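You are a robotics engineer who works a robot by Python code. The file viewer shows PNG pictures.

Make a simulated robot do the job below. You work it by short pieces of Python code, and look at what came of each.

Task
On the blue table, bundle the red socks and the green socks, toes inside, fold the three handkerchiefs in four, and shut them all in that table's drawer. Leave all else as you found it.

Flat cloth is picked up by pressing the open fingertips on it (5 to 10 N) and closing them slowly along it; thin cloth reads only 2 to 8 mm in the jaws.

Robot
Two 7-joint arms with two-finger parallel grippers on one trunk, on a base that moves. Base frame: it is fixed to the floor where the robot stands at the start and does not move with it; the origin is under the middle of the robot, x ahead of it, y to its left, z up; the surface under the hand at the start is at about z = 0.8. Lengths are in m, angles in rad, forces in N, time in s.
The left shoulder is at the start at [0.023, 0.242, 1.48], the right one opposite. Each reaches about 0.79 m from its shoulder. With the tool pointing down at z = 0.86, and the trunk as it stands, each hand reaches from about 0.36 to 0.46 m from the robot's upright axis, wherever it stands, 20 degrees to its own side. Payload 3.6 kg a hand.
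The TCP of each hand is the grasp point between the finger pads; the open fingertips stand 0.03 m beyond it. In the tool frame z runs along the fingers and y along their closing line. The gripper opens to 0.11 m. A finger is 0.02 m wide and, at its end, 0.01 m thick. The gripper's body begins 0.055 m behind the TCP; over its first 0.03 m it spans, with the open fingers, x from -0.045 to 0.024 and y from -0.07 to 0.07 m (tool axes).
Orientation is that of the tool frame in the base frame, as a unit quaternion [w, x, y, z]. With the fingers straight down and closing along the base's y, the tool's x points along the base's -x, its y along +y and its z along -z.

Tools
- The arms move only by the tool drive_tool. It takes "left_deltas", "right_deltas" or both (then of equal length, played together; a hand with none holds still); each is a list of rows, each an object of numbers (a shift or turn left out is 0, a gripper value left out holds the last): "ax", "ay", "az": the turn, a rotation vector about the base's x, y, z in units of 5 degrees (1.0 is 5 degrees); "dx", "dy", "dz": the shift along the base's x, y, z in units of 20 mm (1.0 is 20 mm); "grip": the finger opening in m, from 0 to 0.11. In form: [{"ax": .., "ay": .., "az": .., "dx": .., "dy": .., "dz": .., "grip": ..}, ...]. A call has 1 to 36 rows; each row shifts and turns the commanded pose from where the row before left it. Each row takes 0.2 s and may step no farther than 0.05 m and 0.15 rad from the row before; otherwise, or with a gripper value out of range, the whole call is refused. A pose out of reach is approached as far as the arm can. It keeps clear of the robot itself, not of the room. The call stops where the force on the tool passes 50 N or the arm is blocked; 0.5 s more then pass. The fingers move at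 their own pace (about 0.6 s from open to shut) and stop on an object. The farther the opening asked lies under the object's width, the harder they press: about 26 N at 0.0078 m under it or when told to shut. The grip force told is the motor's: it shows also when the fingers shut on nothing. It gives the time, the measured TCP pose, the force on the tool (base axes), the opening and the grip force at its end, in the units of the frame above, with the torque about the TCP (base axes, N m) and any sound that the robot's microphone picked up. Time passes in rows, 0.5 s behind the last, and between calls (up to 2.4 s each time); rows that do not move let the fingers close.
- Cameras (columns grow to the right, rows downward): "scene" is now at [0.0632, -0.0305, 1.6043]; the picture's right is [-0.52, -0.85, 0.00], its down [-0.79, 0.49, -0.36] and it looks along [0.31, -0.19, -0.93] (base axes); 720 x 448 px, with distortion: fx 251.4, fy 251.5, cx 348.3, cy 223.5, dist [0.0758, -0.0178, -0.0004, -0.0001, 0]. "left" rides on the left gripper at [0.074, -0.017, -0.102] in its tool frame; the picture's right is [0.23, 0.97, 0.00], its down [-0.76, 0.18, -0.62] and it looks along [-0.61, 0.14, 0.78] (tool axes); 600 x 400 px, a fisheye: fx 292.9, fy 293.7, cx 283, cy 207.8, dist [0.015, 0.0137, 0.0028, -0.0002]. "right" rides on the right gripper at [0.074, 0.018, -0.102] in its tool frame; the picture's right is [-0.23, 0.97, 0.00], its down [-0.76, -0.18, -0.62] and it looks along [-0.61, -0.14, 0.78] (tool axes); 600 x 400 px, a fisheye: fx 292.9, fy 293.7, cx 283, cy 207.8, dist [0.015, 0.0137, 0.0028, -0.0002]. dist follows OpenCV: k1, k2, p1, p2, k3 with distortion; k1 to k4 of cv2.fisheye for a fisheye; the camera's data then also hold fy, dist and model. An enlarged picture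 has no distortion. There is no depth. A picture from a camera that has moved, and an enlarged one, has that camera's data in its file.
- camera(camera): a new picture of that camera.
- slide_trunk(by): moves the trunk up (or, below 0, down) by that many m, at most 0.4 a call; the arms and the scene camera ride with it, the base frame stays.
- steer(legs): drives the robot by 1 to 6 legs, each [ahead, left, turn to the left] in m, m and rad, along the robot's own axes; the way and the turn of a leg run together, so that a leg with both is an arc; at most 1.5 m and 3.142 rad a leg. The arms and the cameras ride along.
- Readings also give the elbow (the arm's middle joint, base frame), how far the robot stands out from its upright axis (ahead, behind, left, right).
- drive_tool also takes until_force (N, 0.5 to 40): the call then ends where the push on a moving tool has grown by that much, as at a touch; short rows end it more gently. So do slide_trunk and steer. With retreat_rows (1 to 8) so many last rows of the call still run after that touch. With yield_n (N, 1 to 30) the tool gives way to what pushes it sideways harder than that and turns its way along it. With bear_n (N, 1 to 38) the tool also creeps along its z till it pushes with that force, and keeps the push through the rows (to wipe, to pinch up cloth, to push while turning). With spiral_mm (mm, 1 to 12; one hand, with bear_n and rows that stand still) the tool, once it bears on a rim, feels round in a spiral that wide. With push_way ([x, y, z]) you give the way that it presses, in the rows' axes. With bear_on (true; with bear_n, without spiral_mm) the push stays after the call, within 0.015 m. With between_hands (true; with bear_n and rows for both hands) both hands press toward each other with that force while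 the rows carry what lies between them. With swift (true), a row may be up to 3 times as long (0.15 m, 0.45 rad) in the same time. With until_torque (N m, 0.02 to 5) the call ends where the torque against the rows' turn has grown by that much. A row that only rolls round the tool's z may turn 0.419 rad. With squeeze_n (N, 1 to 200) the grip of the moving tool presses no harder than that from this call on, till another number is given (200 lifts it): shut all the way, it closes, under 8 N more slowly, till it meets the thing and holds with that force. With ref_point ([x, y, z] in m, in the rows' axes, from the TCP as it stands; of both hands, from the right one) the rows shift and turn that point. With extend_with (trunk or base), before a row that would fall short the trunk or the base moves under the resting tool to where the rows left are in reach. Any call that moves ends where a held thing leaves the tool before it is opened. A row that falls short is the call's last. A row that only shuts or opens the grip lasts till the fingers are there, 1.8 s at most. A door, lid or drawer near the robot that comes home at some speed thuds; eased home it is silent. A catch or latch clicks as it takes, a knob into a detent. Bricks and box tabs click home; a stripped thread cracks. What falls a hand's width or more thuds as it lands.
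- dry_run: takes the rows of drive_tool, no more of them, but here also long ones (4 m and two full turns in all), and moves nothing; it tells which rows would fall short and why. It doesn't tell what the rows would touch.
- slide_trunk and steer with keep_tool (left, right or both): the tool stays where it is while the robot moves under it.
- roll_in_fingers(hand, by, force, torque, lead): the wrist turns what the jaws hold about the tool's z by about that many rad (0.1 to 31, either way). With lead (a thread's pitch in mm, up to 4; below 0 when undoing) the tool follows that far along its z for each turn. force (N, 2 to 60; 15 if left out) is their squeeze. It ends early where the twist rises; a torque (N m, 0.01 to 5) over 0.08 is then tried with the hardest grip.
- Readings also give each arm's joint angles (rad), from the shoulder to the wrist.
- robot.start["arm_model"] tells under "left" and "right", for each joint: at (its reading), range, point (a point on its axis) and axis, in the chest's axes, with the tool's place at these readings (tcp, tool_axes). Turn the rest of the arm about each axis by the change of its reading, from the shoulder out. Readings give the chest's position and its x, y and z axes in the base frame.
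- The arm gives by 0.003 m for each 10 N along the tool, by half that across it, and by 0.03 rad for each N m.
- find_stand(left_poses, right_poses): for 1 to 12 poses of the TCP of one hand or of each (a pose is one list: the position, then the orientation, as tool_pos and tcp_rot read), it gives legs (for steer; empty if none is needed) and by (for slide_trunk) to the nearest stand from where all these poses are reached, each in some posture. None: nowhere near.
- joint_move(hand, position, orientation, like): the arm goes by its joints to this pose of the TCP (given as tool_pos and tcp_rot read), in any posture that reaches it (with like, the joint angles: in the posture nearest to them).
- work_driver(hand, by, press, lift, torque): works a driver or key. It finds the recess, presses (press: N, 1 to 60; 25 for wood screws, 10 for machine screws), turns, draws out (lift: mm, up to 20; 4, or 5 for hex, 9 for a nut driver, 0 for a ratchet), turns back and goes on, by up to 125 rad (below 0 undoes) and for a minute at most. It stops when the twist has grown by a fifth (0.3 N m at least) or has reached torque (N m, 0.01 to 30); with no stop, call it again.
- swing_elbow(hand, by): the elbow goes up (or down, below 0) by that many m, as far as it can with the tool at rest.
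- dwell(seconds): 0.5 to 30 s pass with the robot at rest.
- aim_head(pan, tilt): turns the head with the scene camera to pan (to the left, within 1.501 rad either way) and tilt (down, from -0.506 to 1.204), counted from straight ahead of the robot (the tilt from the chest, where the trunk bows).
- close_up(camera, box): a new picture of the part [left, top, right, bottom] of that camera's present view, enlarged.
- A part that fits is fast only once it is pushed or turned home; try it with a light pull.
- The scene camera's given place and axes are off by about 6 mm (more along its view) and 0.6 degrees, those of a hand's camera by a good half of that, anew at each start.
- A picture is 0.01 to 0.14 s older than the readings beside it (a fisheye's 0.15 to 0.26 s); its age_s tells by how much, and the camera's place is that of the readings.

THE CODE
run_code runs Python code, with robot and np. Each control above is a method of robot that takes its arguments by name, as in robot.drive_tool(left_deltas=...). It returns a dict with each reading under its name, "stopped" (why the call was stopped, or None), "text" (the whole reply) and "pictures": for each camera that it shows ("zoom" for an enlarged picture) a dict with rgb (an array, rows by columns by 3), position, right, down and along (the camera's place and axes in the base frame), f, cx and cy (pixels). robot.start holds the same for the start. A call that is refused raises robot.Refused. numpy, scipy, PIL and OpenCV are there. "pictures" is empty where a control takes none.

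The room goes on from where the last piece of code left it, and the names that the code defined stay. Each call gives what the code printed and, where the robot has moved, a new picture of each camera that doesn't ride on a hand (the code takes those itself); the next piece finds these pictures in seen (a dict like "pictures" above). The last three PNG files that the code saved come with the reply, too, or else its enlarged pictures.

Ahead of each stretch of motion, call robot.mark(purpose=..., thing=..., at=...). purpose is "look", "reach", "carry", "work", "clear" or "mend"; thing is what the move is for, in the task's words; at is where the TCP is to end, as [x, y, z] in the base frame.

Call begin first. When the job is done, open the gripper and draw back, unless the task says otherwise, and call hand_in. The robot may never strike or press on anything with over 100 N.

Request:
begin()

```text
The code runs in /workdir/runs/start0.
time: 0.0
left_tool_pos: [0.2813, -0.0155, 0.9169]
left_tcp_rot: [-0.003, 0.001, 1.0, -0.003]
left_force: [0.0, 0.0, 0.0]
left_ft_torque: [0.0, 0.0, 0.0]
left_finger_gap: 0.1099
left_gripper_force: 0.1
left_joint angles: [0.347, 0.026, -1.148, 1.248, 0.827, -1.646, 1.55]
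left_elbow: [0.1379, 0.2231, 1.1888]
right_tool_pos: [0.2688, -0.3152, 0.919]
right_tcp_rot: [0.001, -0.003, 1.0, -0.002]
right_force: [0.0, 0.0, 0.0]
right_ft_torque: [0.0, 0.0, 0.0]
right_finger_gap: 0.1099
right_gripper_force: 0.0
right_joint angles: [0.29, 0.908, -1.141, 1.649, 1.054, -1.199, 1.143]
right_elbow: [0.094, -0.4709, 1.279]
trunk travel left (down, up): [-0.593, 0.17]
robot x, y, heading: [0.001, 0.0016, 0.003]
stands out: [0.34, 0.27, 0.31, 0.54]
chest position: [0.0034, -0.0002, 1.4799]
chest axes: [[1.0, 0.0, -0.0081], [0.0, 1.0, 0.0002], [0.0081, -0.0002, 1.0]]
head pan, tilt: [-0.552, 1.204]
at 0 s; pictures: scene
```

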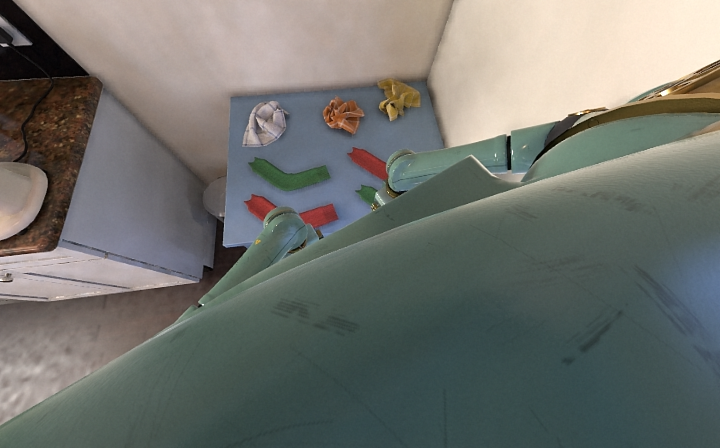

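```python
import time,json
from PIL import Image
print(robot.start.keys())
print(robot.start['arm_model'])
for k,v in robot.start['pictures'].items():
    print(k,{a:b for a,b in v.items() if a!='rgb'})
r=robot.camera(camera='left'); Image.fromarray(r['pictures']['left']['rgb']).save('l.png'); print(r['text'])
print({a:b for a,b in r['pictures']['left'].items() if a!='rgb'})
r=robot.camera(camera='right'); Image.fromarray(r['pictures']['right']['rgb']).save('r.png')
r=robot.close_up(camera='scene',box=[190,50,470,270]); Image.fromarray(r['pictures']['zoom']['rgb']).save('z.png')
print({a:b for a,b in r['pictures']['zoom'].items() if a!='rgb'}, r['pictures']['zoom']['rgb'].shape)
```

```text
dict_keys(['stopped', 'text', 'time', 'left_tool_pos', 'left_tcp_rot', 'left_force', 'left_ft_torque', 'left_finger_gap', 'left_gripper_force', 'left_joint angles', 'left_elbow', 'right_tool_pos', 'right_tcp_rot', 'right_force', 'right_ft_torque', 'right_finger_gap', 'right_gripper_force', 'right_joint angles', 'right_elbow', 'trunk travel left (down, up)', 'robot x, y, heading', 'stands out', 'chest position', 'chest axes', 'head pan, tilt', 'pictures', 'arm_model'])
{'left': {'at': [0.34715, 0.02635, -1.1479, 1.24808, 0.82676, -1.64619, 1.55055], 'range': [[-1.15192, 2.96706], [-0.40143, 2.56563], [-2.56563, 2.56563], [0.03491, 2.51327], [-2.86234, 2.86234], [-2.86234, 2.86234], [-3.00197, 3.00197]], 'point': [[0.0196, 0.1739, 0.0002], [0.0196, 0.242, 0.0002], [0.0515, 0.2444, -0.0878], [0.1373, 0.2235, -0.2896], [0.1875, 0.1538, -0.3339], [0.2818, -0.0139, -0.3705], [0.282, -0.0142, -0.4255]], 'axis': [[0.0, -1.0, 0.0002], [0.9403, 0.0001, 0.3405], [-0.3403, -0.0261, 0.9399], [-0.8538, -0.4103, -0.3205], [-0.4817, 0.8562, 0.1869], [-0.8676, -0.0124, 0.4972], [-0.0036, 0.006, 1.0]],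 'slides': [False, False, False, False, False, False, False], 'tcp': [0.2825, -0.015, -0.5605], 'tool_axes': [[-1.0, 0.0025, -0.0036], [0.0025, 1.0, -0.006], [0.0036, -0.006, -1.0]]}, 'right': {'at': [0.2899, 0.90687, -1.14127, 1.64951, 1.05418, -1.19991, 1.14371], 'range': [[-1.15192, 2.96706], [-0.40143, 2.56563], [-2.56563, 2.56563], [0.03491, 2.51327], [-2.86234, 2.86234], [-2.86234, 2.86234], [-3.00197, 3.00197]], 'point': [[0.0196, -0.1734, 0.0003], [0.0196, -0.2415, 0.0003], [0.0361, -0.3152, -0.055], [0.0923, -0.4709, -0.2004], [0.153, -0.4353, -0.2667], [0.2682, -0.3139, -0.3683], [0.2687, -0.3141, -0.4233]], 'axis': [[0.0, -1.0, 0.0002], [-0.9582, 0.0, -0.2862], [0.1763, -0.7877, -0.5903], [0.7773, -0.2565, 0.5745], [0.5882, 0.6203, -0.5189], [0.7947, -0.3576, -0.4904], [0.0102, -0.0046, -0.9999]], 'slides': [False, False, False, False, False, False, False], 'tcp': [0.2701, -0.3148, -0.5583], 'tool_axes': [[-0.9999, -0.0044, -0.0102], [-0.0043, 1.0, -0.0047], [0.0102, -0.0046, -0.9999]]}}
scene {'position': array([ 0.0632, -0.0305,  1.6043]), 'right': array([-0.5241, -0.8517,  0.    ]), 'down': array([-0.7949,  0.4892, -0.3588]), 'along': array([ 0.3056, -0.188 , -0.9334]), 'f': 251.4, 'cx': 348.3, 'cy': 223.5, 'fy': 251.5, 'dist': array([ 0.0758, -0.0178, -0.0004, -0.0001,  0.    ]), 'model': 'radial', 'age_s': 0.016}
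right {'position': array([ 0.1946, -0.2971,  1.0203]), 'right': array([ 0.2238,  0.9746, -0.0041]), 'down': array([ 0.7613, -0.1721,  0.6251]), 'along': array([ 0.6085, -0.143 , -0.7805]), 'f': 292.9, 'cx': 283.0, 'cy': 207.8, 'fy': 293.7, 'dist': array([ 0.015 ,  0.0137,  0.0028, -0.0002]), 'model': 'fisheye', 'age_s': 0.162}
left {'position': array([ 0.2073, -0.0319,  1.0189]), 'right': array([-0.2239,  0.9746, -0.0046]), 'down': array([0.7655, 0.1788, 0.6181]), 'along': array([ 0.6031,  0.1349, -0.7861]), 'f': 292.9, 'cx': 283.0, 'cy': 207.8, 'fy': 293.7, 'dist': array([ 0.015 ,  0.0137,  0.0028, -0.0002]), 'model': 'fisheye', 'age_s': 0.245}
taken
{'position': array([ 0.2073, -0.0319,  1.0189]), 'right': array([-0.2239,  0.9746, -0.0046]), 'down': array([0.7655, 0.1788, 0.6181]), 'along': array([ 0.6031,  0.1349, -0.7861]), 'f': 292.9, 'cx': 283.0, 'cy': 207.8, 'fy': 293.7, 'dist': array([ 0.015 ,  0.0137,  0.0028, -0.0002]), 'model': 'fisheye', 'age_s': 0.245}
{'position': array([ 0.0632, -0.0305,  1.6043]), 'right': array([-0.5241, -0.8517,  0.    ]), 'down': array([-0.7949,  0.4892, -0.3588]), 'along': array([ 0.3056, -0.188 , -0.9334]), 'f': 527.5, 'cx': 396.0, 'cy': 352.7, 'age_s': 0.016} (450, 720, 3)
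at 0 s; pictures: l.png, r.png, z.png
```

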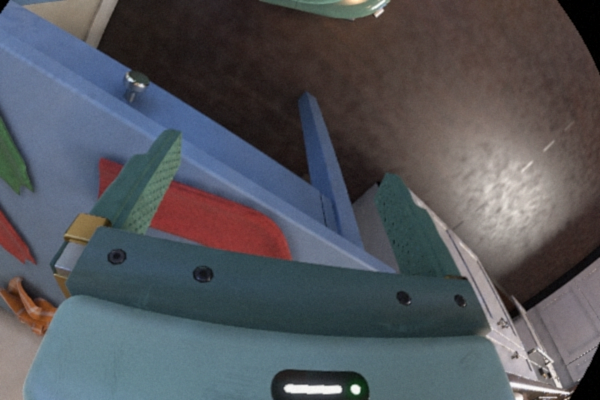

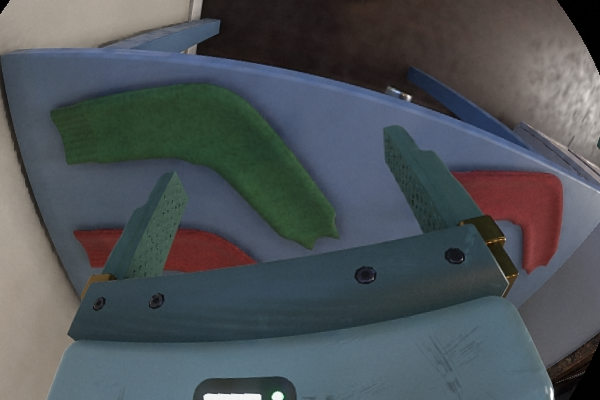

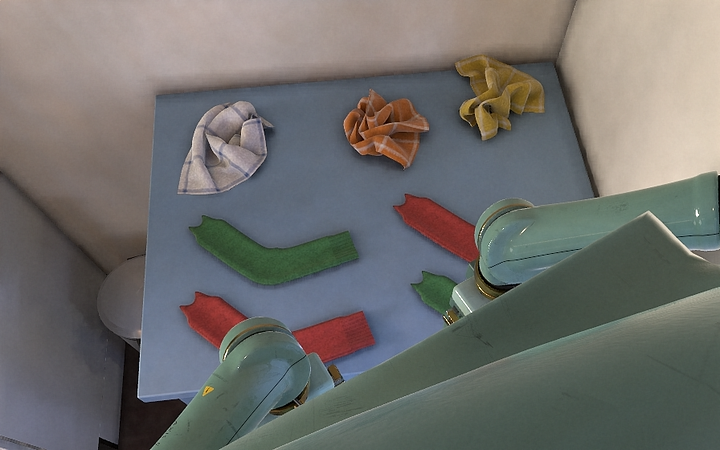

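```python
import cv2
from scipy.spatial.transform import Rotation as Rot
def proj(p,P):
    P=np.asarray(P,float); d=P-p['position']
    x=d@p['right']; y=d@p['down']; z=d@p['along']
    fx=p['f']; fy=p.get('fy',fx); m=p.get('model')
    if m=='fisheye':
        r=np.hypot(x,y); th=np.arctan2(r,z); k=p['dist']
        td=th*(1+k[0]*th**2+k[1]*th**4+k[2]*th**6+k[3]*th**8)
        s=td/np.maximum(r,1e-9); a=x*s;b=y*s
    else:
        z=np.maximum(z,1e-6)
        a=x/z;b=y/z
        if m=='radial':
            k=p['dist']; r2=np.minimum(a*a+b*b,4); g=1+k[0]*r2+k[1]*r2**2+k[4]*r2**3
            a,b=a*g+2*k[2]*a*b+k[3]*(r2+2*a*a), b*g+k[2]*(r2+2*b*b)+2*k[3]*a*b
    return np.stack([p['cx']+fx*a,p['cy']+fy*b],-1)
def ray(p,uv):
    uv=np.asarray(uv,float).reshape(-1,1,2); fx=p['f']; fy=p.get('fy',fx); m=p.get('model')
    K=np.array([[fx,0,p['cx']],[0,fy,p['cy']],[0,0,1.]])
    if m=='fisheye':
        a=(uv[:,0,0]-p['cx'])/fx; b=(uv[:,0,1]-p['cy'])/fy; td=np.hypot(a,b); th=td.copy();k=p['dist']
        for _ in range(20): th=td/(1+k[0]*th**2+k[1]*th**4+k[2]*th**6+k[3]*th**8)
        s=np.sin(th)/np.maximum(td,1e-9); v=np.stack([a*s,b*s,np.cos(th)],-1)
    else:
        n=cv2.undistortPoints(uv,K,np.array(p['dist']) if m=='radial' else None).reshape(-1,2)
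        v=np.c_[n,np.ones(len(n))]
    v=v[:,:1]*p['right']+v[:,1:2]*p['down']+v[:,2:]*p['along']
    return v/np.linalg.norm(v,axis=1,keepdims=True)
def onz(p,uv,z):
    v=ray(p,uv); t=(z-p['position'][2])/v[:,2]
    return p['position']+v*t[:,None]
def tri(obs):
    A=np.zeros((3,3));b=np.zeros(3)
    for p,uv in obs:
        v=ray(p,uv)[0]; M=np.eye(3)-np.outer(v,v); A+=M;b+=M@p['position']
    X=np.linalg.solve(A,b)
    return X,[np.round(proj(p,X)-uv,1) for p,uv in obs]
np.set_printoptions(precision=4,suppress=True,linewidth=160)
def cam(c): return robot.camera(camera=c)['pictures'][c]
def zoom(c,box): return robot.close_up(camera=c,box=[int(round(b)) for b in box])['pictures']['zoom']
def save(p,n): Image.fromarray(p['rgb'] if isinstance(p,dict) else p).save(n)
Z0=zoom('scene',[190,50,470,270]); L0=cam('left'); R0=cam('right'); S0=cam('scene')
print(onz(Z0,[[155,95],[554,62],[138,398],[594,195]],0.8))
print(onz(R0,[[2,54],[300,72],[450,115],[595,178]],0.8))
print(onz(L0,[[0,28],[200,165],[390,270]],0.8))
# sock points for height
print(tri([(Z0,[416,284]),(R0,[340,238])]))
print(tri([(Z0,[362,311]),(L0,[98,193])]))
print(tri([(Z0,[374,343]),(L0,[101,158])]))
a=zoom('scene',[230,140,350,215]);save(a,'a.png')
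b=zoom('scene',[230,85,330,155]);save(b,'b.png')
c=zoom('scene',[310,70,430,145]);save(c,'c.png')
```

```text
[[ 1.0534 -0.0707  0.8   ]
 [ 0.7046 -0.8097  0.8   ]
 [ 0.475   0.1952  0.8   ]
 [ 0.4006 -0.6672  0.8   ]]
[[ 0.1305 -0.5516  0.8   ]
 [ 0.2439 -0.2964  0.8   ]
 [ 0.2986 -0.1746  0.8   ]
 [ 0.4086  0.0791  0.8   ]]
[[ 0.2338 -0.2868  0.8   ]
 [ 0.3453 -0.0761  0.8   ]
 [ 0.4394  0.1544  0.8   ]]
(array([ 0.4146, -0.2871,  0.8046]), [array([ 0.1, -0.3]), array([ 0.4, -0.4])])
(array([ 0.4176, -0.1904,  0.7898]), [array([4.9, 2. ]), array([4.4, 6.7])])
(array([ 0.3546, -0.1711,  0.8067]), [array([1.7, 1. ]), array([1.5, 3.1])])
at 0 s; pictures: a.png, b.png, c.png
```

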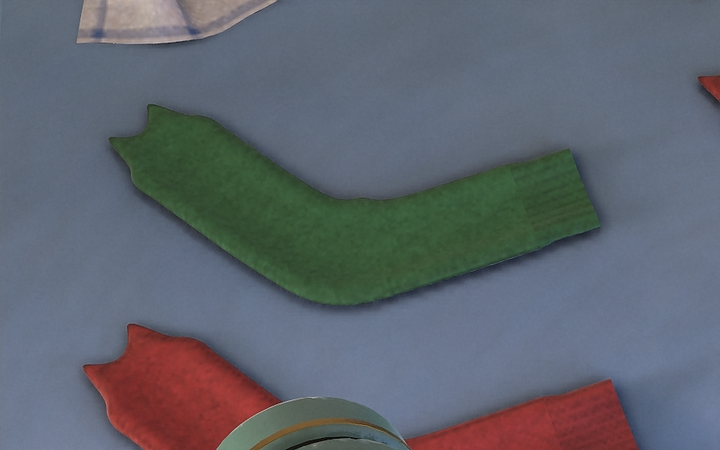

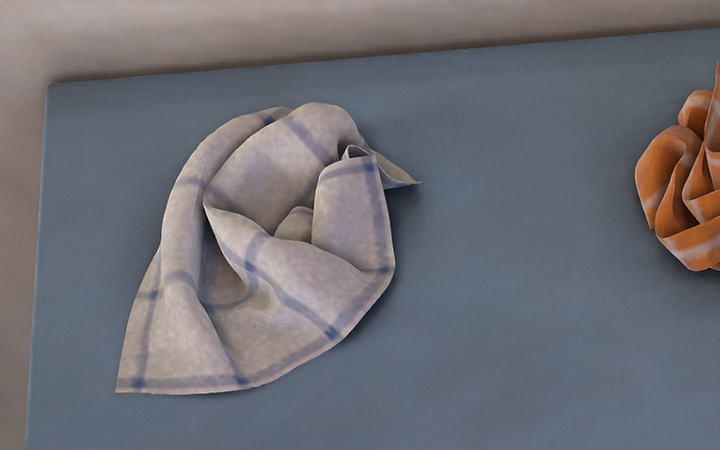

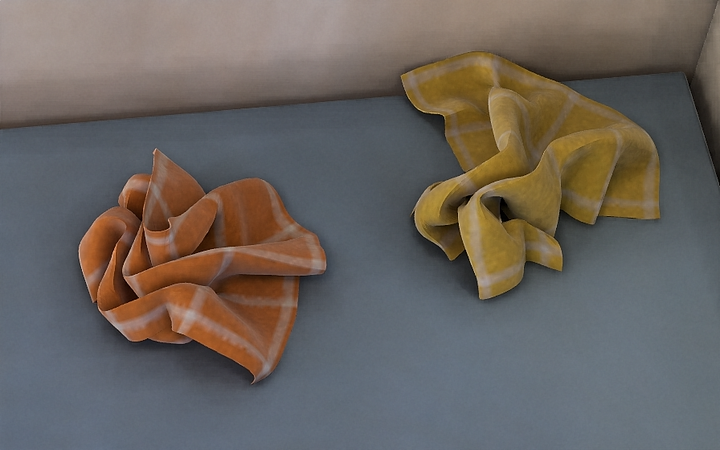

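```python
TH=-0.4325
Ut=np.array([np.cos(TH),np.sin(TH),0]); Vt=np.array([-np.sin(TH),np.cos(TH),0]); Zt=np.array([0,0,1.])
RT=np.stack([Ut,Vt,Zt],1)  # table->base
def B(p): return np.asarray(p,float)@RT.T
def T(p): return np.asarray(p,float)@RT
ZT=0.80
def ortho(p,u0=0.3,u1=1.03,v0=-0.5,v1=0.43,s=1000,z=None,grid=0.05,name=None):
    z=ZT if z is None else z
    H=int((u1-u0)*s);W=int((v1-v0)*s)
    uu,vv=np.meshgrid(u1-np.arange(H)/s,v1-np.arange(W)/s,indexing='ij')
    P=B(np.stack([uu,vv,np.full_like(uu,z)],-1)); q=proj(p,P).astype(np.float32)
    im=cv2.remap(np.ascontiguousarray(p['rgb']),q[...,0],q[...,1],cv2.INTER_CUBIC)
    if grid:
        ov=im.copy()
        for u in np.arange(np.ceil(u0/grid),u1/grid)*grid:
            y=int(round((u1-u)*s)); cv2.line(ov,(0,y),(W,y),(255,255,255),1)
        for v in np.arange(np.ceil(v0/grid),v1/grid)*grid:
            x=int(round((v1-v)*s)); cv2.line(ov,(x,0),(x,H),(255,255,255),1)
        im=cv2.addWeighted(im,.8,ov,.2,0)
        for u in np.arange(np.ceil(u0/grid),u1/grid)*grid:
            y=int(round((u1-u)*s)); cv2.putText(im,'%.2f'%u,(0,y+4),0,0.4,(255,255,0),1,cv2.LINE_AA)
        for v in np.arange(np.ceil(v0/grid),v1/grid)*grid:
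            x=int(round((v1-v)*s)); cv2.putText(im,'%.2f'%v,(x-17,12),0,0.38,(255,255,0),1,cv2.LINE_AA)
    if name: save(im,name)
    return im
ortho(Z0,name='o.png')
print(T(onz(Z0,[[155,95],[554,62],[138,398],[594,195]],0.8)))
print(T(onz(R0,[[2,54],[300,72],[450,115],[595,178]],0.8)))
print(T(onz(L0,[[0,28],[200,165],[390,270]],0.8)))
X,e=tri([(L0,[137,79]),(R0,[397,93])]);print('knob',T(X),e)
def Rdown(yaw=0,lean=(0,0)):
    # tool frame in the table frame; yaw about z; lean = horizontal rotation vector applied after
    R0_=np.array([[-1,0,0],[0,1,0],[0,0,-1.]])
    return Rot.from_rotvec([lean[0],lean[1],0]).as_matrix()@Rot.from_rotvec([0,0,yaw]).as_matrix()@R0_
def quat(Rt):
    q=Rot.from_matrix(RT@Rt).as_quat(); return [q[3],q[0],q[1],q[2]]
def pose(p,Rt): return [float(x) for x in list(B(p))+quat(Rt)]
for u in (0.45,0.55,0.65,0.75,0.85,0.92):
    r=robot.find_stand(left_poses=[pose([u,0.2,0.83],Rdown())],right_poses=[pose([u,-0.2,0.83],Rdown())]); print(u,r['text'])
```

```text
[[ 0.9861  0.3774  0.8   ]
 [ 0.9791 -0.4398  0.8   ]
 [ 0.3494  0.3763  0.8   ]
 [ 0.6433 -0.4378  0.8   ]]
[[ 0.3496 -0.4461  0.8   ]
 [ 0.3457 -0.1669  0.8   ]
 [ 0.3443 -0.0333  0.8   ]
 [ 0.3378  0.2431  0.8   ]]
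[[ 0.3325 -0.1624  0.8   ]
 [ 0.3454  0.0756  0.8   ]
 [ 0.3342  0.3244  0.8   ]]
knob [ 0.3604 -0.0401  0.6918] [array([-0.2,  0.9]), array([-0.1, -1. ])]
0.45 legs: []
by: -0.4
0.55 legs: [[0.075, -0.075, 0.0]]
by: -0.4
0.65 legs: [[0.15, -0.075, 0.0], [0.0, 0.0, -0.262]]
by: -0.3
0.75 legs: [[0.15, -0.075, 0.0], [0.0, 0.0, -0.524]]
by: -0.4
0.85 legs: None
by: None
0.92 legs: None
by: None
at 0 s; pictures: scene, o.png
```

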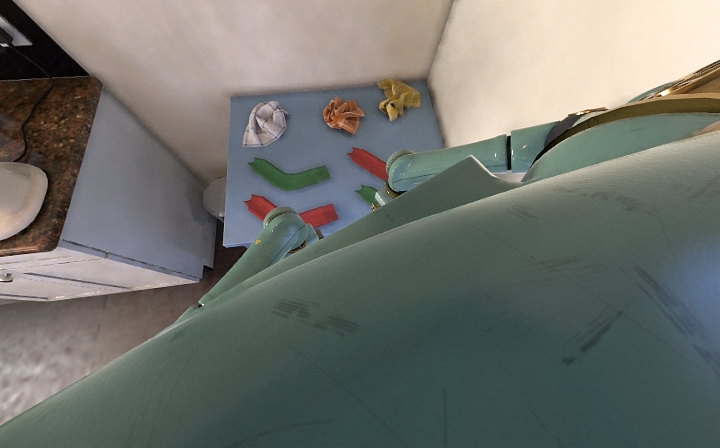

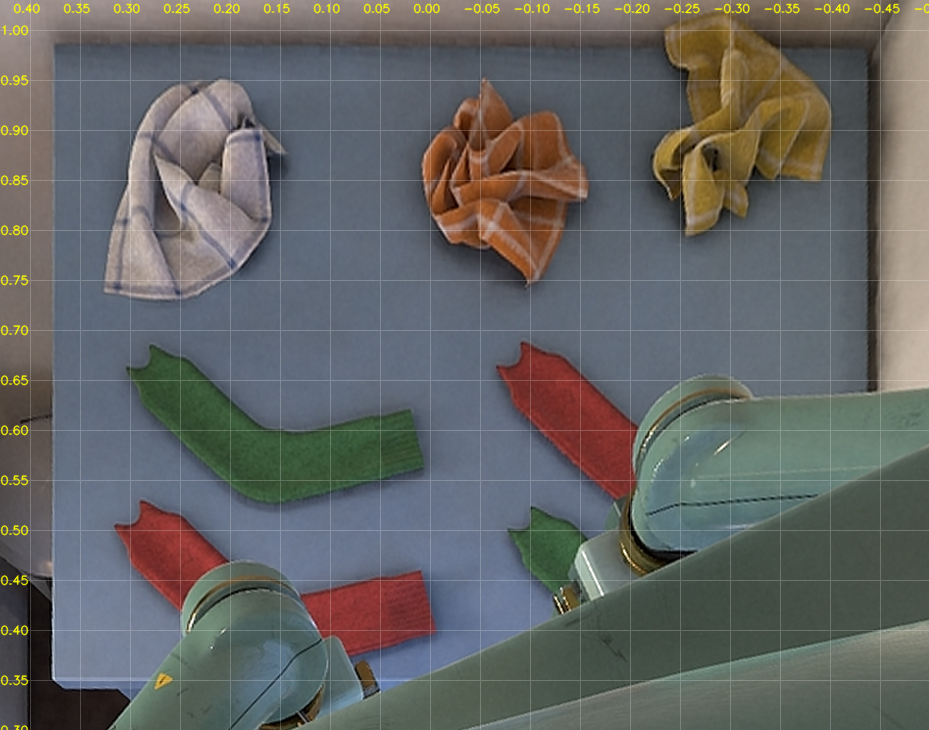

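```python
for z in (0.0,0.1,0.2,0.3): print(z,onz(L0,[[262,2],[300,12],[350,19],[385,8]],z))
print('leg foot',T(onz(L0,[[307,95]],0)),T(onz(R0,[[412,68],[218,24]],0)))
print('wall foot R',T(onz(R0,[[198,2],[196,50]],0)),'L',T(onz(L0,[[118,2],[98,48]],0)))
print('cab', T(onz(S0,[[198,281],[58,247],[100,79]],0.9)), T(onz(S0,[[198,283],[212,268]],0.1)))
v=ray(S0,[[719,50],[719,5],[600,100]]); o=T(S0['position']); vt=T(v); print([o+d*((-0.46-o[1])/d[1]) for d in vt])
r=robot.dry_run(right_deltas=[{'dx':10,'dz':-3}]); print(r['text']); print(r.keys())
r=robot.dry_run(left_deltas=[{'dx':5,'dz':-3}]); print(r['text'])
for lean in (0,0.4,0.8):
  for u in (0.6,0.7,0.8):
    r=robot.find_stand(right_poses=[pose([u,-0.26,0.83],Rdown(0,(0,-lean)))]); print(lean,u,r['text'].replace('\n',' '))
save(zoom('left',[200,0,420,140]),'a.png'); save(zoom('left',[40,20,240,150]),'b.png')
```

```text
0.0 [[ 0.1954 -0.1079  0.    ]
 [ 0.2013  0.0178  0.    ]
 [ 0.1788  0.1808  0.    ]
 [ 0.1036  0.2824  0.    ]]
0.1 [[ 0.1966 -0.1004  0.1   ]
 [ 0.2019  0.0129  0.1   ]
 [ 0.1816  0.1599  0.1   ]
 [ 0.1138  0.2516  0.1   ]]
0.2 [[ 0.1978 -0.093   0.2   ]
 [ 0.2025  0.0081  0.2   ]
 [ 0.1844  0.139   0.2   ]
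 [ 0.124   0.2207  0.2   ]]
0.3 [[ 0.1989 -0.0855  0.3   ]
 [ 0.203   0.0032  0.3   ]
 [ 0.1872  0.1182  0.3   ]
 [ 0.1342  0.1899  0.3   ]]
leg foot [[0.3863 0.302  0.    ]] [[ 0.3812  0.2952  0.    ]
 [ 0.3917 -0.3916  0.    ]]
wall foot R [[ 0.3247 -0.4692  0.    ]
 [ 0.4906 -0.456   0.    ]] L [[ 0.4776 -0.45    0.    ]
 [ 0.6664 -0.4491  0.    ]]
cab [[0.2223 0.3882 0.9   ]
 [0.3646 0.7606 0.9   ]
 [0.9901 0.7783 0.9   ]] [[0.3837 0.8294 0.1   ]
 [0.4611 0.7595 0.1   ]]
[array([ 0.3154, -0.46  ,  1.3842]), array([ 0.3595, -0.46  ,  1.4058]), array([ 0.3696, -0.46  ,  1.2623])]
right hand would fall short: row 1 (row 1: the arm is stretched; short by 0.024 m and 0.0 rad; the last pose is in reach with the trunk moved by -0.1 m; with extend_with the robot looks for a place from which the rows are in reach)
dict_keys(['stopped', 'text', 'right hand would fall short', 'pictures'])
left hand would fall short: row 1 (row 1: the arm would meet the robot's body; short by 0.029 m and 0.0 rad; the last pose is in reach with the trunk moved by -0.1 m; with extend_with the robot looks for a place from which the rows are in reach)
0 0.6 legs: [] by: -0.3
0 0.7 legs: [] by: -0.5
0 0.8 legs: [[0.15, -0.15, 0.0]] by: -0.3
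0.4 0.6 legs: [] by: -0.2
0.4 0.7 legs: [] by: -0.4
0.4 0.8 legs: [[0.075, 0.0, 0.0]] by: -0.4
0.8 0.6 legs: [] by: -0.2
0.8 0.7 legs: [] by: -0.3
0.8 0.8 legs: [] by: -0.4
at 0 s; pictures: scene, a.png, b.png
```

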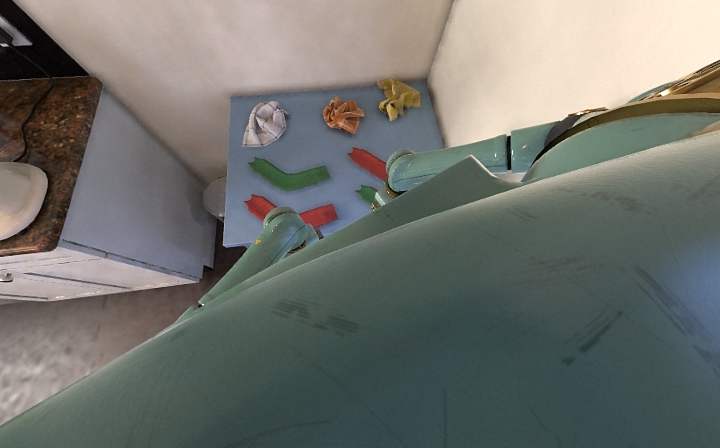

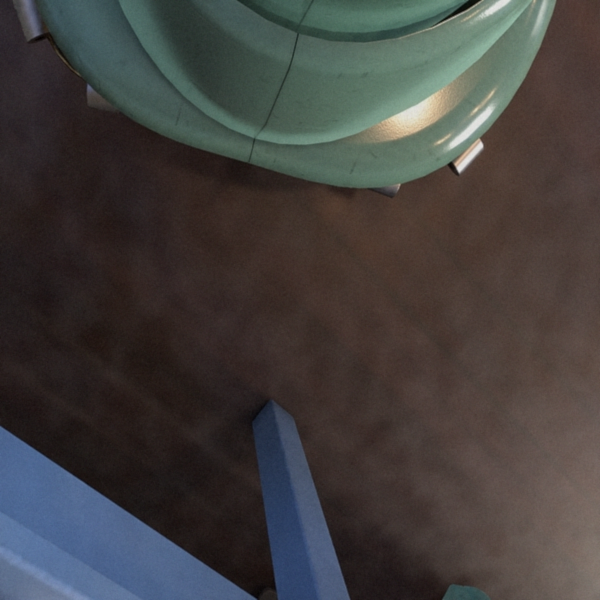

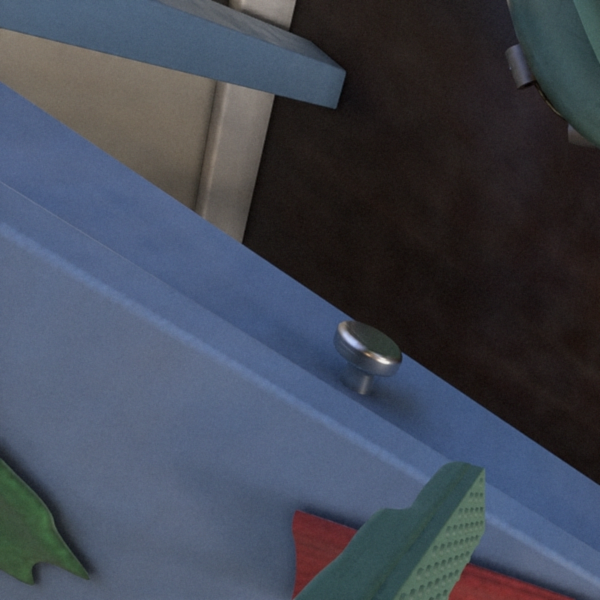

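```python
AM=robot.start['arm_model']
def fk(side,q):
    m=AM[side]; R=np.eye(3); t=np.zeros(3); pts=[];axs=[]
    for i in range(7):
        p=R@np.array(m['point'][i])+t; a=R@np.array(m['axis'][i]); a/=np.linalg.norm(a)
        pts.append(p);axs.append(a)
        Ri=Rot.from_rotvec(a*(q[i]-m['at'][i])).as_matrix()
        R=Ri@R; t=Ri@(t-p)+p
    return R@np.array(m['tcp'])+t, R@np.array(m['tool_axes']).T, np.array(pts),np.array(axs)
ST=dict(robot.start)
def upd(r):
    for k,v in r.items():
        if k not in('pictures',): ST[k]=v
    return r
def chest(): return T(ST['chest position']), RT.T@np.array(ST['chest axes']).T
def tp(h): return T(ST[h+'_tool_pos'])
def tR(h):
    w,x,y,z=ST[h+'_tcp_rot']; return RT.T@Rot.from_quat([x,y,z,w]).as_matrix()
def ik(side,q,P,R,ch=None,n=60):
    c,C=ch or chest(); P=C.T@(np.asarray(P)-c); R=C.T@R; q=np.array(q,float); rg=np.array(AM[side]['range'])
    for _ in range(n):
        p,Rr,pts,axs=fk(side,q)
        e=np.r_[P-p,0.3*Rot.from_matrix(R@Rr.T).as_rotvec()]
        if np.linalg.norm(e)<1e-4: break
        J=np.vstack([np.cross(axs,p-pts).T,0.3*axs.T])
        ne=np.linalg.norm(e); e2=e*min(1,0.03/ne)
        q=np.clip(q+J.T@np.linalg.solve(J@J.T+1e-4*np.eye(6),e2),rg[:,0],rg[:,1])
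    return q,np.linalg.norm(e),pts@C.T+c
for h in('left','right'):
    p,R,pts,axs=fk(h,ST[h+'_joint angles']); c,C=chest(); print(C@p+c,tp(h),C@pts[3]+c,T(ST[h+'_elbow']))
    print(np.linalg.norm(pts[3]-pts[1]),np.linalg.norm(pts[5]-pts[3]))
ch=(np.array([0.05,0.06,1.22]),np.eye(3))
for h,P in (('left',[0.42,0.3,0.95]),('right',[0.42,-0.2,0.95]),('right',[0.58,-0.35,0.83]),('right',[0.42,-0.35,0.83]),('left',[0.64,-0.1,0.83])):
    q,e,pts=ik(h,ST[h+'_joint angles'],P,Rdown(),ch,200); print(h,P,q,e,pts[3])
```

```text
[0.2617 0.1039 0.9171] [0.2619 0.1038 0.9169] [0.032  0.2607 1.1892] [0.0317 0.2604 1.1888]
0.3133362090654682 0.2894543477897494
[ 0.3767 -0.1738  0.9194] [ 0.3762 -0.1735  0.919 ] [ 0.2829 -0.3885  1.2789] [ 0.2827 -0.3881  1.279 ]
0.3133530587487905 0.2894481293775788
left [0.42, 0.3, 0.95] [ 0.6889  0.7734 -0.7401  2.0604  2.0732 -2.5064  1.9271] 3.087947304743651e-05 [0.2369 0.5058 1.0509]
right [0.42, -0.2, 0.95] [ 0.9369  0.9653 -1.0699  2.0581  1.9579 -2.0905  1.6951] 7.096068683557918e-07 [ 0.238  -0.4235  1.1141]
right [0.58, -0.35, 0.83] [ 0.9751  0.6393 -0.9915  0.8201  1.6011 -1.6641  0.5876] 2.252742885362819e-06 [ 0.298  -0.3481  1.085 ]
right [0.42, -0.35, 0.83] [ 0.6097  1.1611 -0.9984  1.7138  1.6297 -1.5417  0.953 ] 5.76383254722439e-07 [ 0.1667 -0.4579  1.1091]
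left [0.64, -0.1, 0.83] [ 1.247  -0.4014 -1.0382  0.1204  1.0406 -1.3447  1.0459] 0.19562504327126679 [0.3476 0.2016 1.1161]
at 0 s; pictures: none, as the robot has not moved
```

```python
def show(r=None):
    if r is not None and r.get('stopped'): print('STOPPED:',r['stopped'])
    for h in('left','right'):
        R=tR(h)
        print(h,'p',tp(h),'z',R[:,2].round(2),'y',R[:,1].round(2),'F',T(ST[h+'_force']).round(1),'gap',ST[h+'_finger_gap'],'gf',ST[h+'_gripper_force'],'elb',T(ST[h+'_elbow']).round(3),'q',np.round(ST[h+'_joint angles'],2))
    if r is not None:
        for k in r:
            if 'sound' in k or 'short' in k or 'heard' in k: print(k,r[k])
def showbase():
    x,y,hd=ST['robot x, y, heading']; print('base',T([x,y,0])[:2],'hd',round(hd-TH,3),'out',ST['stands out'],'chest',chest()[0],'bow',chest()[1][:,0],ST['trunk travel left (down, up)'],ST['head pan, tilt'])
def mark(purpose,thing,at): robot.mark(purpose=purpose,thing=thing,at=[float(x) for x in B(at)])
def rows_from(p0,R0,seq):
    rows=[];p=p0;R=R0
    for P,Rn,g in seq:
        d=B(P-p)/0.02; a=B(Rot.from_matrix(Rn@R.T).as_rotvec())/np.radians(5)
        row=dict(dx=float(d[0]),dy=float(d[1]),dz=float(d[2]),ax=float(a[0]),ay=float(a[1]),az=float(a[2]))
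        if g is not None: row['grip']=float(g)
        rows.append(row);p=P;R=Rn
    return rows
def plan(L=None,R=None,v=0.04,w=0.13,smooth=True,nmin=1):
    """L,R: lists of waypoints (pos,R or None,grip or None), same length. returns dense sequences"""
    W={h:w_ for h,w_ in(('left',L),('right',R)) if w_ is not None}
    n=len(next(iter(W.values()))); cur={h:(tp(h),tR(h)) for h in W}; seq={h:[] for h in W}
    vs=v if isinstance(v,(list,tuple)) else [v]*n
    for i in range(n):
        tg={};N=nmin
        for h in W:
            wp=list(W[h][i])+[None,None]
            P=cur[h][0] if wp[0] is None else np.asarray(wp[0],float); Rn=cur[h][1] if wp[1] is None else wp[1]
            rv=Rot.from_matrix(Rn@cur[h][1].T).as_rotvec(); tg[h]=(P,Rn,rv,wp[2])
            N=max(N,int(np.ceil(np.linalg.norm(P-cur[h][0])/vs[i]-1e-6)),int(np.ceil(np.linalg.norm(rv)/w-1e-6)))
        for h in W:
            P,Rn,rv,g=tg[h]
            for k in range(1,N+1):
                s=k/N; seq[h].append((cur[h][0]+(P-cur[h][0])*s,Rot.from_rotvec(rv*s).as_matrix()@cur[h][1],g if k==1 else None))
            cur[h]=(P,Rn)
    if smooth:
        for h in W:
            P=np.array([tp(h)]+[s[0] for s in seq[h]]); Q=P.copy()
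            if len(P)>2: Q[1:-1]=0.25*P[:-2]+0.5*P[1:-1]+0.25*P[2:]
            seq[h]=[(Q[i+1],s[1],s[2]) for i,s in enumerate(seq[h])]
    return seq
def run(seq,dry=False,quiet=False,**kw):
    rows={h+'_deltas':rows_from(tp(h),tR(h),s) for h,s in seq.items()}
    n=len(next(iter(rows.values())))
    if dry:
        k=int(np.ceil(n/36))
        if k>1:
            rows={h+'_deltas':rows_from(tp(h),tR(h),s[::-1][::k][::-1]) for h,s in seq.items()}
        r=robot.dry_run(**rows); print('dry',n,r['text']); return r
    for i in range(0,n,36):
        r=upd(robot.drive_tool(**{k:v[i:i+36] for k,v in rows.items()},**kw))
        if r.get('stopped'): break
    if not quiet or r.get('stopped'): show(r)
    return r
def go(L=None,R=None,v=0.04,w=0.13,smooth=True,nmin=1,**kw): return run(plan(L,R,v,w,smooth,nmin),**kw)
def steer_to(u,v,hd=0.0,**kw):
    x,y,h=ST['robot x, y, heading']; d=B([u,v,0])-np.array([x,y,0]); dh=TH+hd-h
    # constant body twist arc
    c,s=np.cos(h),np.sin(h); a=np.array([c*d[0]+s*d[1],-s*d[0]+c*d[1]])
    if abs(dh)>1e-3:
        M=np.array([[np.sin(dh),-(1-np.cos(dh))],[1-np.cos(dh),np.sin(dh)]])/dh; a=np.linalg.solve(M,a)
    r=upd(robot.steer(legs=[[float(a[0]),float(a[1]),float(dh)]],**kw)); show(r); showbase(); return r
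mark('reach','red socks',tp('right'))
r=upd(robot.swing_elbow(hand='right',by=-0.09)); print(r['text'])
# hands up and ahead (robot axes = base axes now)
Rb=Rdown(-TH)
go(L=[(T([0.42,0.27,1.25]),Rb)],R=[(T([0.42,-0.22,1.25]),Rb)],dry=True)
```

```text
time: 1.6
left_tool_pos: [0.2815, -0.0154, 0.9167]
left_tcp_rot: [-0.003, 0.002, 1.0, -0.003]
left_force: [0.2, -0.2, 0.1]
left_ft_torque: [0.02, 0.03, 0.0]
left_finger_gap: 0.1099
left_gripper_force: 0.1
left_joint angles: [0.347, 0.026, -1.148, 1.246, 0.827, -1.646, 1.55]
left_elbow: [0.1379, 0.2231, 1.1888]
right_tool_pos: [0.2683, -0.3154, 0.919]
right_tcp_rot: [0.0, -0.004, 1.0, -0.002]
right_force: [0.4, 0.0, 0.0]
right_ft_torque: [-0.01, 0.04, 0.0]
right_finger_gap: 0.1099
right_gripper_force: 0.1
right_joint angles: [-0.194, 0.379, -0.152, 1.649, 0.838, -1.665, 0.668]
right_elbow: [-0.008, -0.353, 1.188]
trunk travel left (down, up): [-0.593, 0.17]
robot x, y, heading: [0.001, 0.0016, 0.003]
stands out: [0.34, 0.27, 0.31, 0.42]
chest position: [0.0032, 0.0002, 1.4795]
chest axes: [[1.0, 0.0, -0.008], [0.0, 1.0, -0.0001], [0.008, 0.0001, 1.0]]
head pan, tilt: [-0.552, 1.204]
dry 12 every row is in reach
at 2 s; pictures: scene
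```

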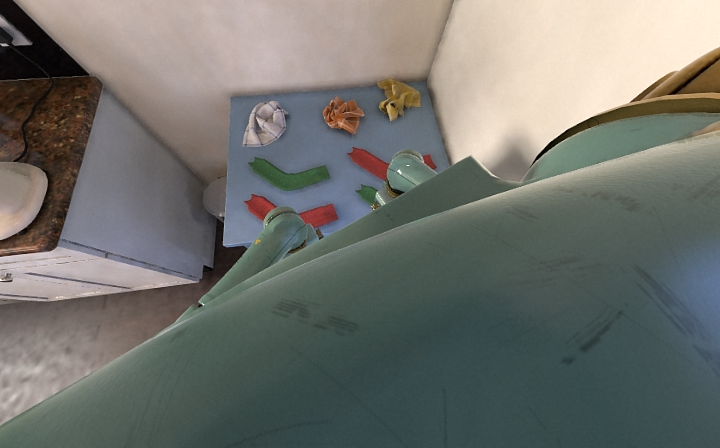

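```python
mark('reach','red socks',[0.45,-0.2,0.95])
steer_to(0.05,0.06,0)
r=upd(robot.aim_head(pan=0.0,tilt=1.0))
S1=cam('scene'); ortho(S1,name='o.png')
ch=chest()
for h,P in (('left',[0.46,0.3,1.22]),('right',[0.46,-0.17,1.22])):
    q,e,pts=ik(h,ST[h+'_joint angles'],P,Rdown(),ch,200); print(h,P,q,e,pts[3])
```

```text
left p [0.3309 0.0427 0.9164] z [-0.01 -0.01 -1.  ] y [ 0.    1.   -0.01] F [-0.  -0.1 -0.2] gap 0.1099 gf 0.0 elb [0.187 0.281 1.189] q [ 0.35  0.03 -1.15  1.25  0.83 -1.65  1.55]
right p [ 0.3186 -0.2569  0.9192] z [ 0.   -0.01 -1.  ] y [-0.01  1.   -0.01] F [-0.2 -0.1  0. ] gap 0.1099 gf 0.0 elb [ 0.042 -0.295  1.188] q [-0.19  0.38 -0.16  1.65  0.84 -1.66  0.67]
base [0.0457 0.0614] hd -0.005 out [0.34, 0.31, 0.31, 0.42] chest [0.0527 0.0584 1.4795] bow [ 0.9999 -0.0004 -0.0084] [-0.593, 0.17] [-0.552, 1.204]
left [0.46, 0.3, 1.22] [ 0.7857  0.7151 -0.7477  1.9121  2.0886 -2.5348  1.8685] 4.1345336112545165e-06 [0.2618 0.4896 1.3175]
right [0.46, -0.17, 1.22] [ 0.7102  0.5968 -0.627   1.9097  2.2392 -2.8402  2.0915] 7.246950192599755e-06 [ 0.2626 -0.3447  1.2906]
at 5 s; pictures: scene, o.png
```

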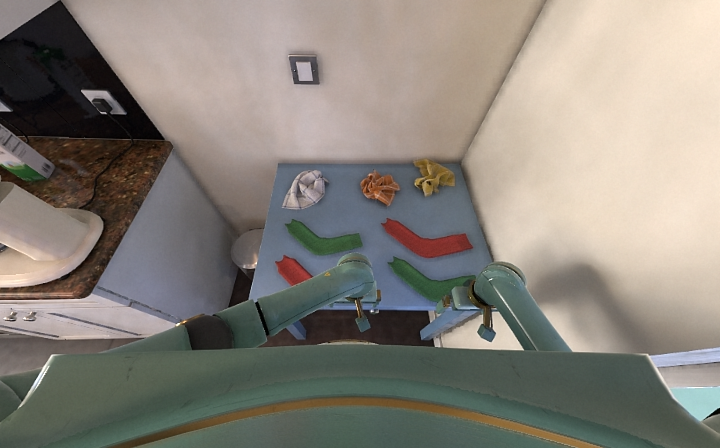

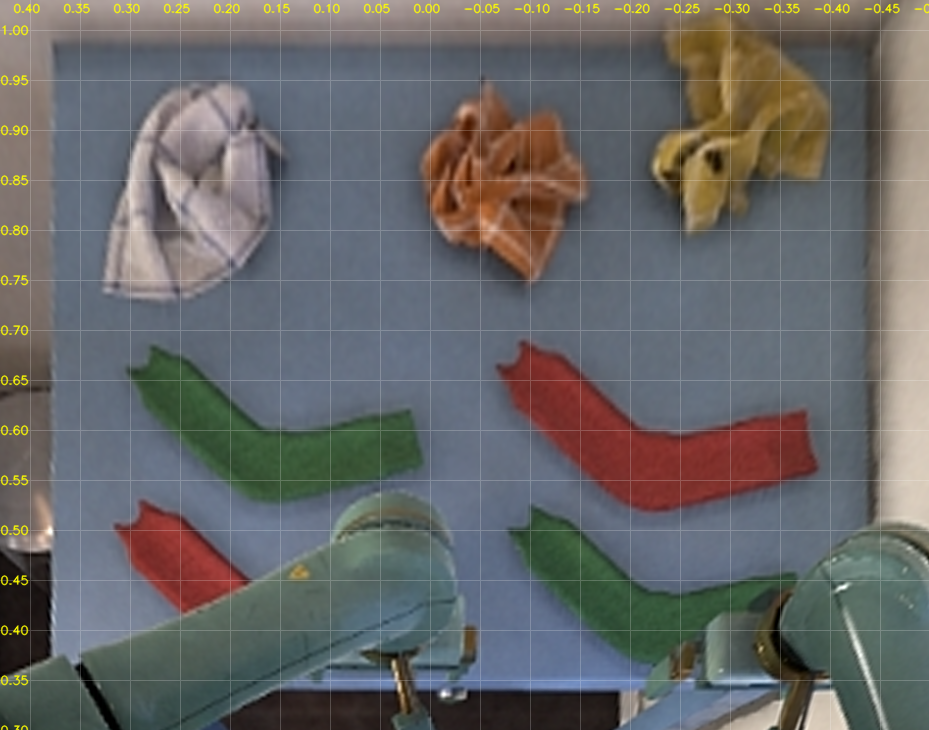

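```python
def box_for(p,u0,u1,v0,v1,z=(0.8,0.86),pad=2):
    P=B(np.array([[u,v,zz] for u in(u0,u1) for v in(v0,v1) for zz in z])); q=proj(p,P)
    H,W=p['rgb'].shape[:2]
    return [max(0,q[:,0].min()-pad),max(0,q[:,1].min()-pad),min(W,q[:,0].max()+pad),min(H,q[:,1].max()+pad)]
def look(u0,u1,v0,v1,s=1500,name='o.png',z=None,c='scene',grid=0.05,raw=None):
    p=cam(c); zz=zoom(c,box_for(p,u0,u1,v0,v1)); ortho(zz,u0,u1,v0,v1,s,z,grid,name)
    if raw: save(zz,raw)
    return zz
HW1=look(0.7,1.0,0.08,0.38,name=None); HO1=look(0.7,1.0,-0.2,0.05,name=None); HY1=look(0.75,1.02,-0.44,-0.18,name=None)
ZR1=look(0.48,0.72,-0.42,-0.03,2000,'a.png',z=0.805)
mark('reach','red socks',[0.47,-0.3,0.96])
go(L=[([0.45,0.02,0.96],Rdown(-0.6),0.05)],R=[([0.48,-0.29,0.96],Rdown(0.2),0.05)])
r=upd(robot.slide_trunk(by=-0.15,keep_tool='both')); show(r); showbase()
save(cam('left'),'l.png'); save(cam('right'),'r.png')
```

```text
left p [0.4504 0.0201 0.9603] z [-0. -0. -1.] y [ 0.56  0.83 -0.  ] F [ 0.2 -0.   0.1] gap 0.0497 gf 0.0 elb [0.271 0.224 1.249] q [ 0.68 -0.16 -1.14  0.81  1.02 -1.56  0.76]
right p [ 0.4802 -0.2895  0.9607] z [-0.  0. -1.] y [-0.2   0.98  0.  ] F [0.  0.  0.4] gap 0.0497 gf 0.1 elb [ 0.198 -0.29   1.213] q [ 0.35  0.37 -0.22  1.16  0.96 -1.74  0.38]
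left p [0.4504 0.0199 0.9604] z [ 0. -0. -1.] y [ 0.56  0.83 -0.  ] F [-0.3 -0.1  0.1] gap 0.0497 gf 0.0 elb [0.302 0.265 1.104] q [ 0.76 -0.03 -1.04  1.43  1.43 -2.28  1.31]
right p [ 0.4806 -0.29    0.9607] z [-0.  0. -1.] y [-0.2   0.98  0.  ] F [ 0.1  0.  -0.2] gap 0.0497 gf 0.0 elb [ 0.204 -0.309  1.068] q [ 0.37  0.42 -0.07  1.67  1.48 -2.55  0.94]
base [0.0457 0.0614] hd -0.005 out [0.49, 0.31, 0.3, 0.43] chest [0.0676 0.058  1.3306] bow [ 0.9988 -0.0005 -0.0498] [-0.443, 0.32] [0.002, 0.998]
at 10 s; pictures: scene, a.png, l.png, r.png
```

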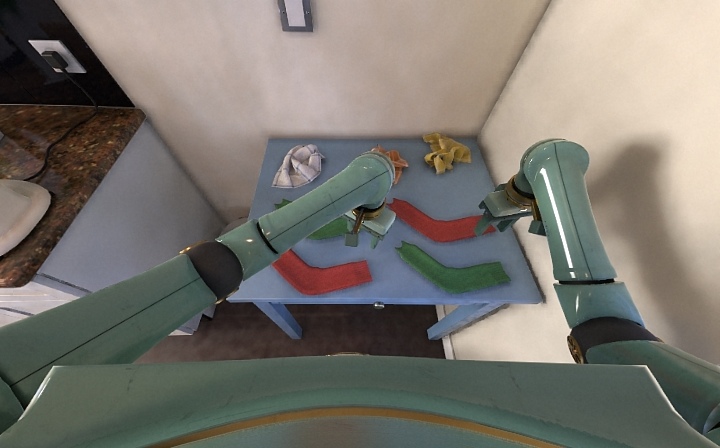

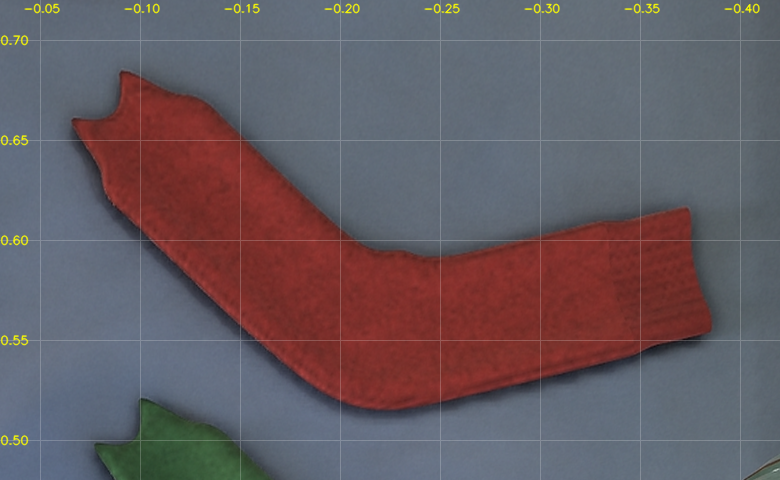

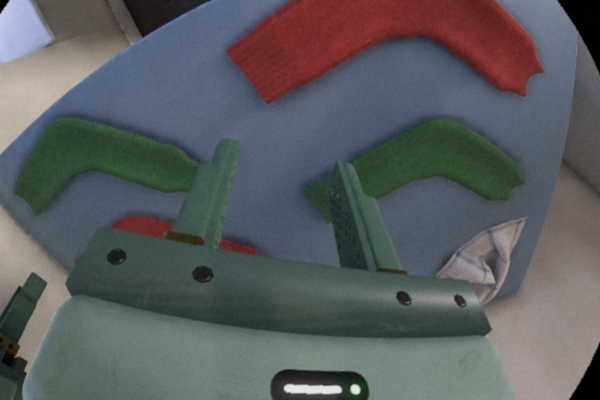

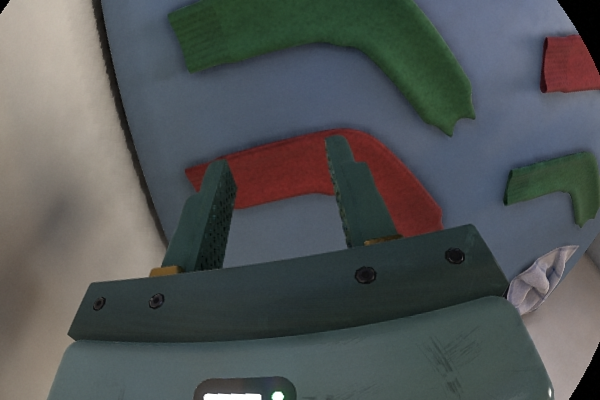

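```python
mark('reach','red socks',[0.55,-0.33,0.88])
steer_to(0.125,0.02,0)
r=upd(robot.slide_trunk(by=-0.07)); show(r); showbase()
def Rdir(yaw,lean=0.0,toward=0.0):
    # lean: fingers point by that angle toward heading 'toward'
    return Rdown(yaw,(lean*np.sin(toward),-lean*np.cos(toward)))
for yaw in (-0.75,0.84):
  for lean in (0,0.2,0.35):
    print(yaw,lean); go(L=[([0.64,-0.115,0.87],Rdir(yaw,lean,-0.73)),([0.64,-0.115,0.83],None)],dry=True)
for yaw in (0.25,-1.32):
    go(R=[([0.58,-0.345,0.87],Rdir(yaw)),([0.58,-0.345,0.83],None)],dry=True)
save(cam('left'),'l.png'); save(cam('right'),'r.png')
```

```text
left p [ 0.528  -0.0187  0.9602] z [-0. -0. -1.] y [ 0.56  0.83 -0.  ] F [-0.5 -0.   0. ] gap 0.0497 gf 0.0 elb [0.379 0.225 1.104] q [ 0.76 -0.03 -1.04  1.43  1.43 -2.28  1.32]
right p [ 0.559  -0.3282  0.9609] z [-0.  0. -1.] y [-0.2   0.98  0.  ] F [-0.1 -0.2 -0.3] gap 0.0497 gf 0.1 elb [ 0.284 -0.35   1.068] q [ 0.37  0.42 -0.07  1.68  1.49 -2.56  0.95]
base [0.1242 0.0167] hd 0.009 out [0.49, 0.3, 0.3, 0.43] chest [0.1445 0.0184 1.3306] bow [ 0.9988  0.0028 -0.0492] [-0.444, 0.319] [0.002, 1.0]
STOPPED: the arm was blocked (right forearm on something outside, right, 1.06 m up); the commanded pose is now the measured one
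left p [ 0.5283 -0.0191  0.9369] z [-0. -0. -1.] y [ 0.56  0.83 -0.  ] F [-0.2 -0.7  0.2] gap 0.0497 gf 0.1 elb [0.39  0.233 1.093] q [ 0.81 -0.   -1.12  1.43  1.46 -2.21  1.33]
right p [ 0.5601 -0.3253  0.9369] z [-0. -0. -1.] y [-0.2   0.98 -0.  ] F [ 0.2  0.1 -0.3] gap 0.0497 gf 0.1 elb [ 0.283 -0.394  1.074] q [ 0.4   0.6  -0.28  1.68  1.53 -2.32  0.96]
base [0.1244 0.0167] hd 0.009 out [0.49, 0.3, 0.31, 0.48] chest [0.1491 0.0188 1.3126] bow [ 0.9983  0.0029 -0.0589] [-0.425, 0.338] [0.002, 0.998]
-0.75 0
dry 6 left hand would fall short: row 4, 5, 6 (row 4: joint 2 at its end (1 is at the shoulder); short by 0.021 m and 0.017 rad; the last pose is in reach with the trunk moved by -0.25 m; with extend_with the robot looks for a place from which the rows are in reach)
-0.75 0.2
dry 6 left hand would fall short: row 5, 6 (row 5: joint 2 at its end (1 is at the shoulder); short by 0.021 m and 0.035 rad; the last pose is in reach with the trunk moved by -0.15 m; with extend_with the robot looks for a place from which the rows are in reach)
-0.75 0.35
dry 6 left hand would fall short: row 6 (row 6: joint 2 at its end (1 is at the shoulder); short by 0.022 m and 0.0 rad; the last pose is in reach with the trunk moved by -0.1 m; with extend_with the robot looks for a place from which the rows are in reach)
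0.84 0
dry 13 left hand would fall short: row 9, 10, 11, 12, 13 (row 9: joint 2 at its end (1 is at the shoulder); short by 0.014 m and 0.105 rad; the last pose is in reach with the trunk moved by -0.25 m; with extend_with the robot looks for a place from which the rows are in reach)
0.84 0.2
dry 13 left hand would fall short: row 11, 12, 13 (row 11: joint 2 at its end (1 is at the shoulder); short by 0.012 m and 0.105 rad; the last pose is in reach with the trunk moved by -0.15 m; with extend_with the robot looks for a place from which the rows are in reach)
0.84 0.35
dry 13 left hand would fall short: row 13 (row 13: joint 2 at its end (1 is at the shoulder); short by 0.029 m and 0.0 rad; the last pose is in reach with the trunk moved by -0.1 m; with extend_with the robot looks for a place from which the rows are in reach)
dry 3 every row is in reach
dry 13 every row is in reach
at 12 s; pictures: scene, l.png, r.png
```

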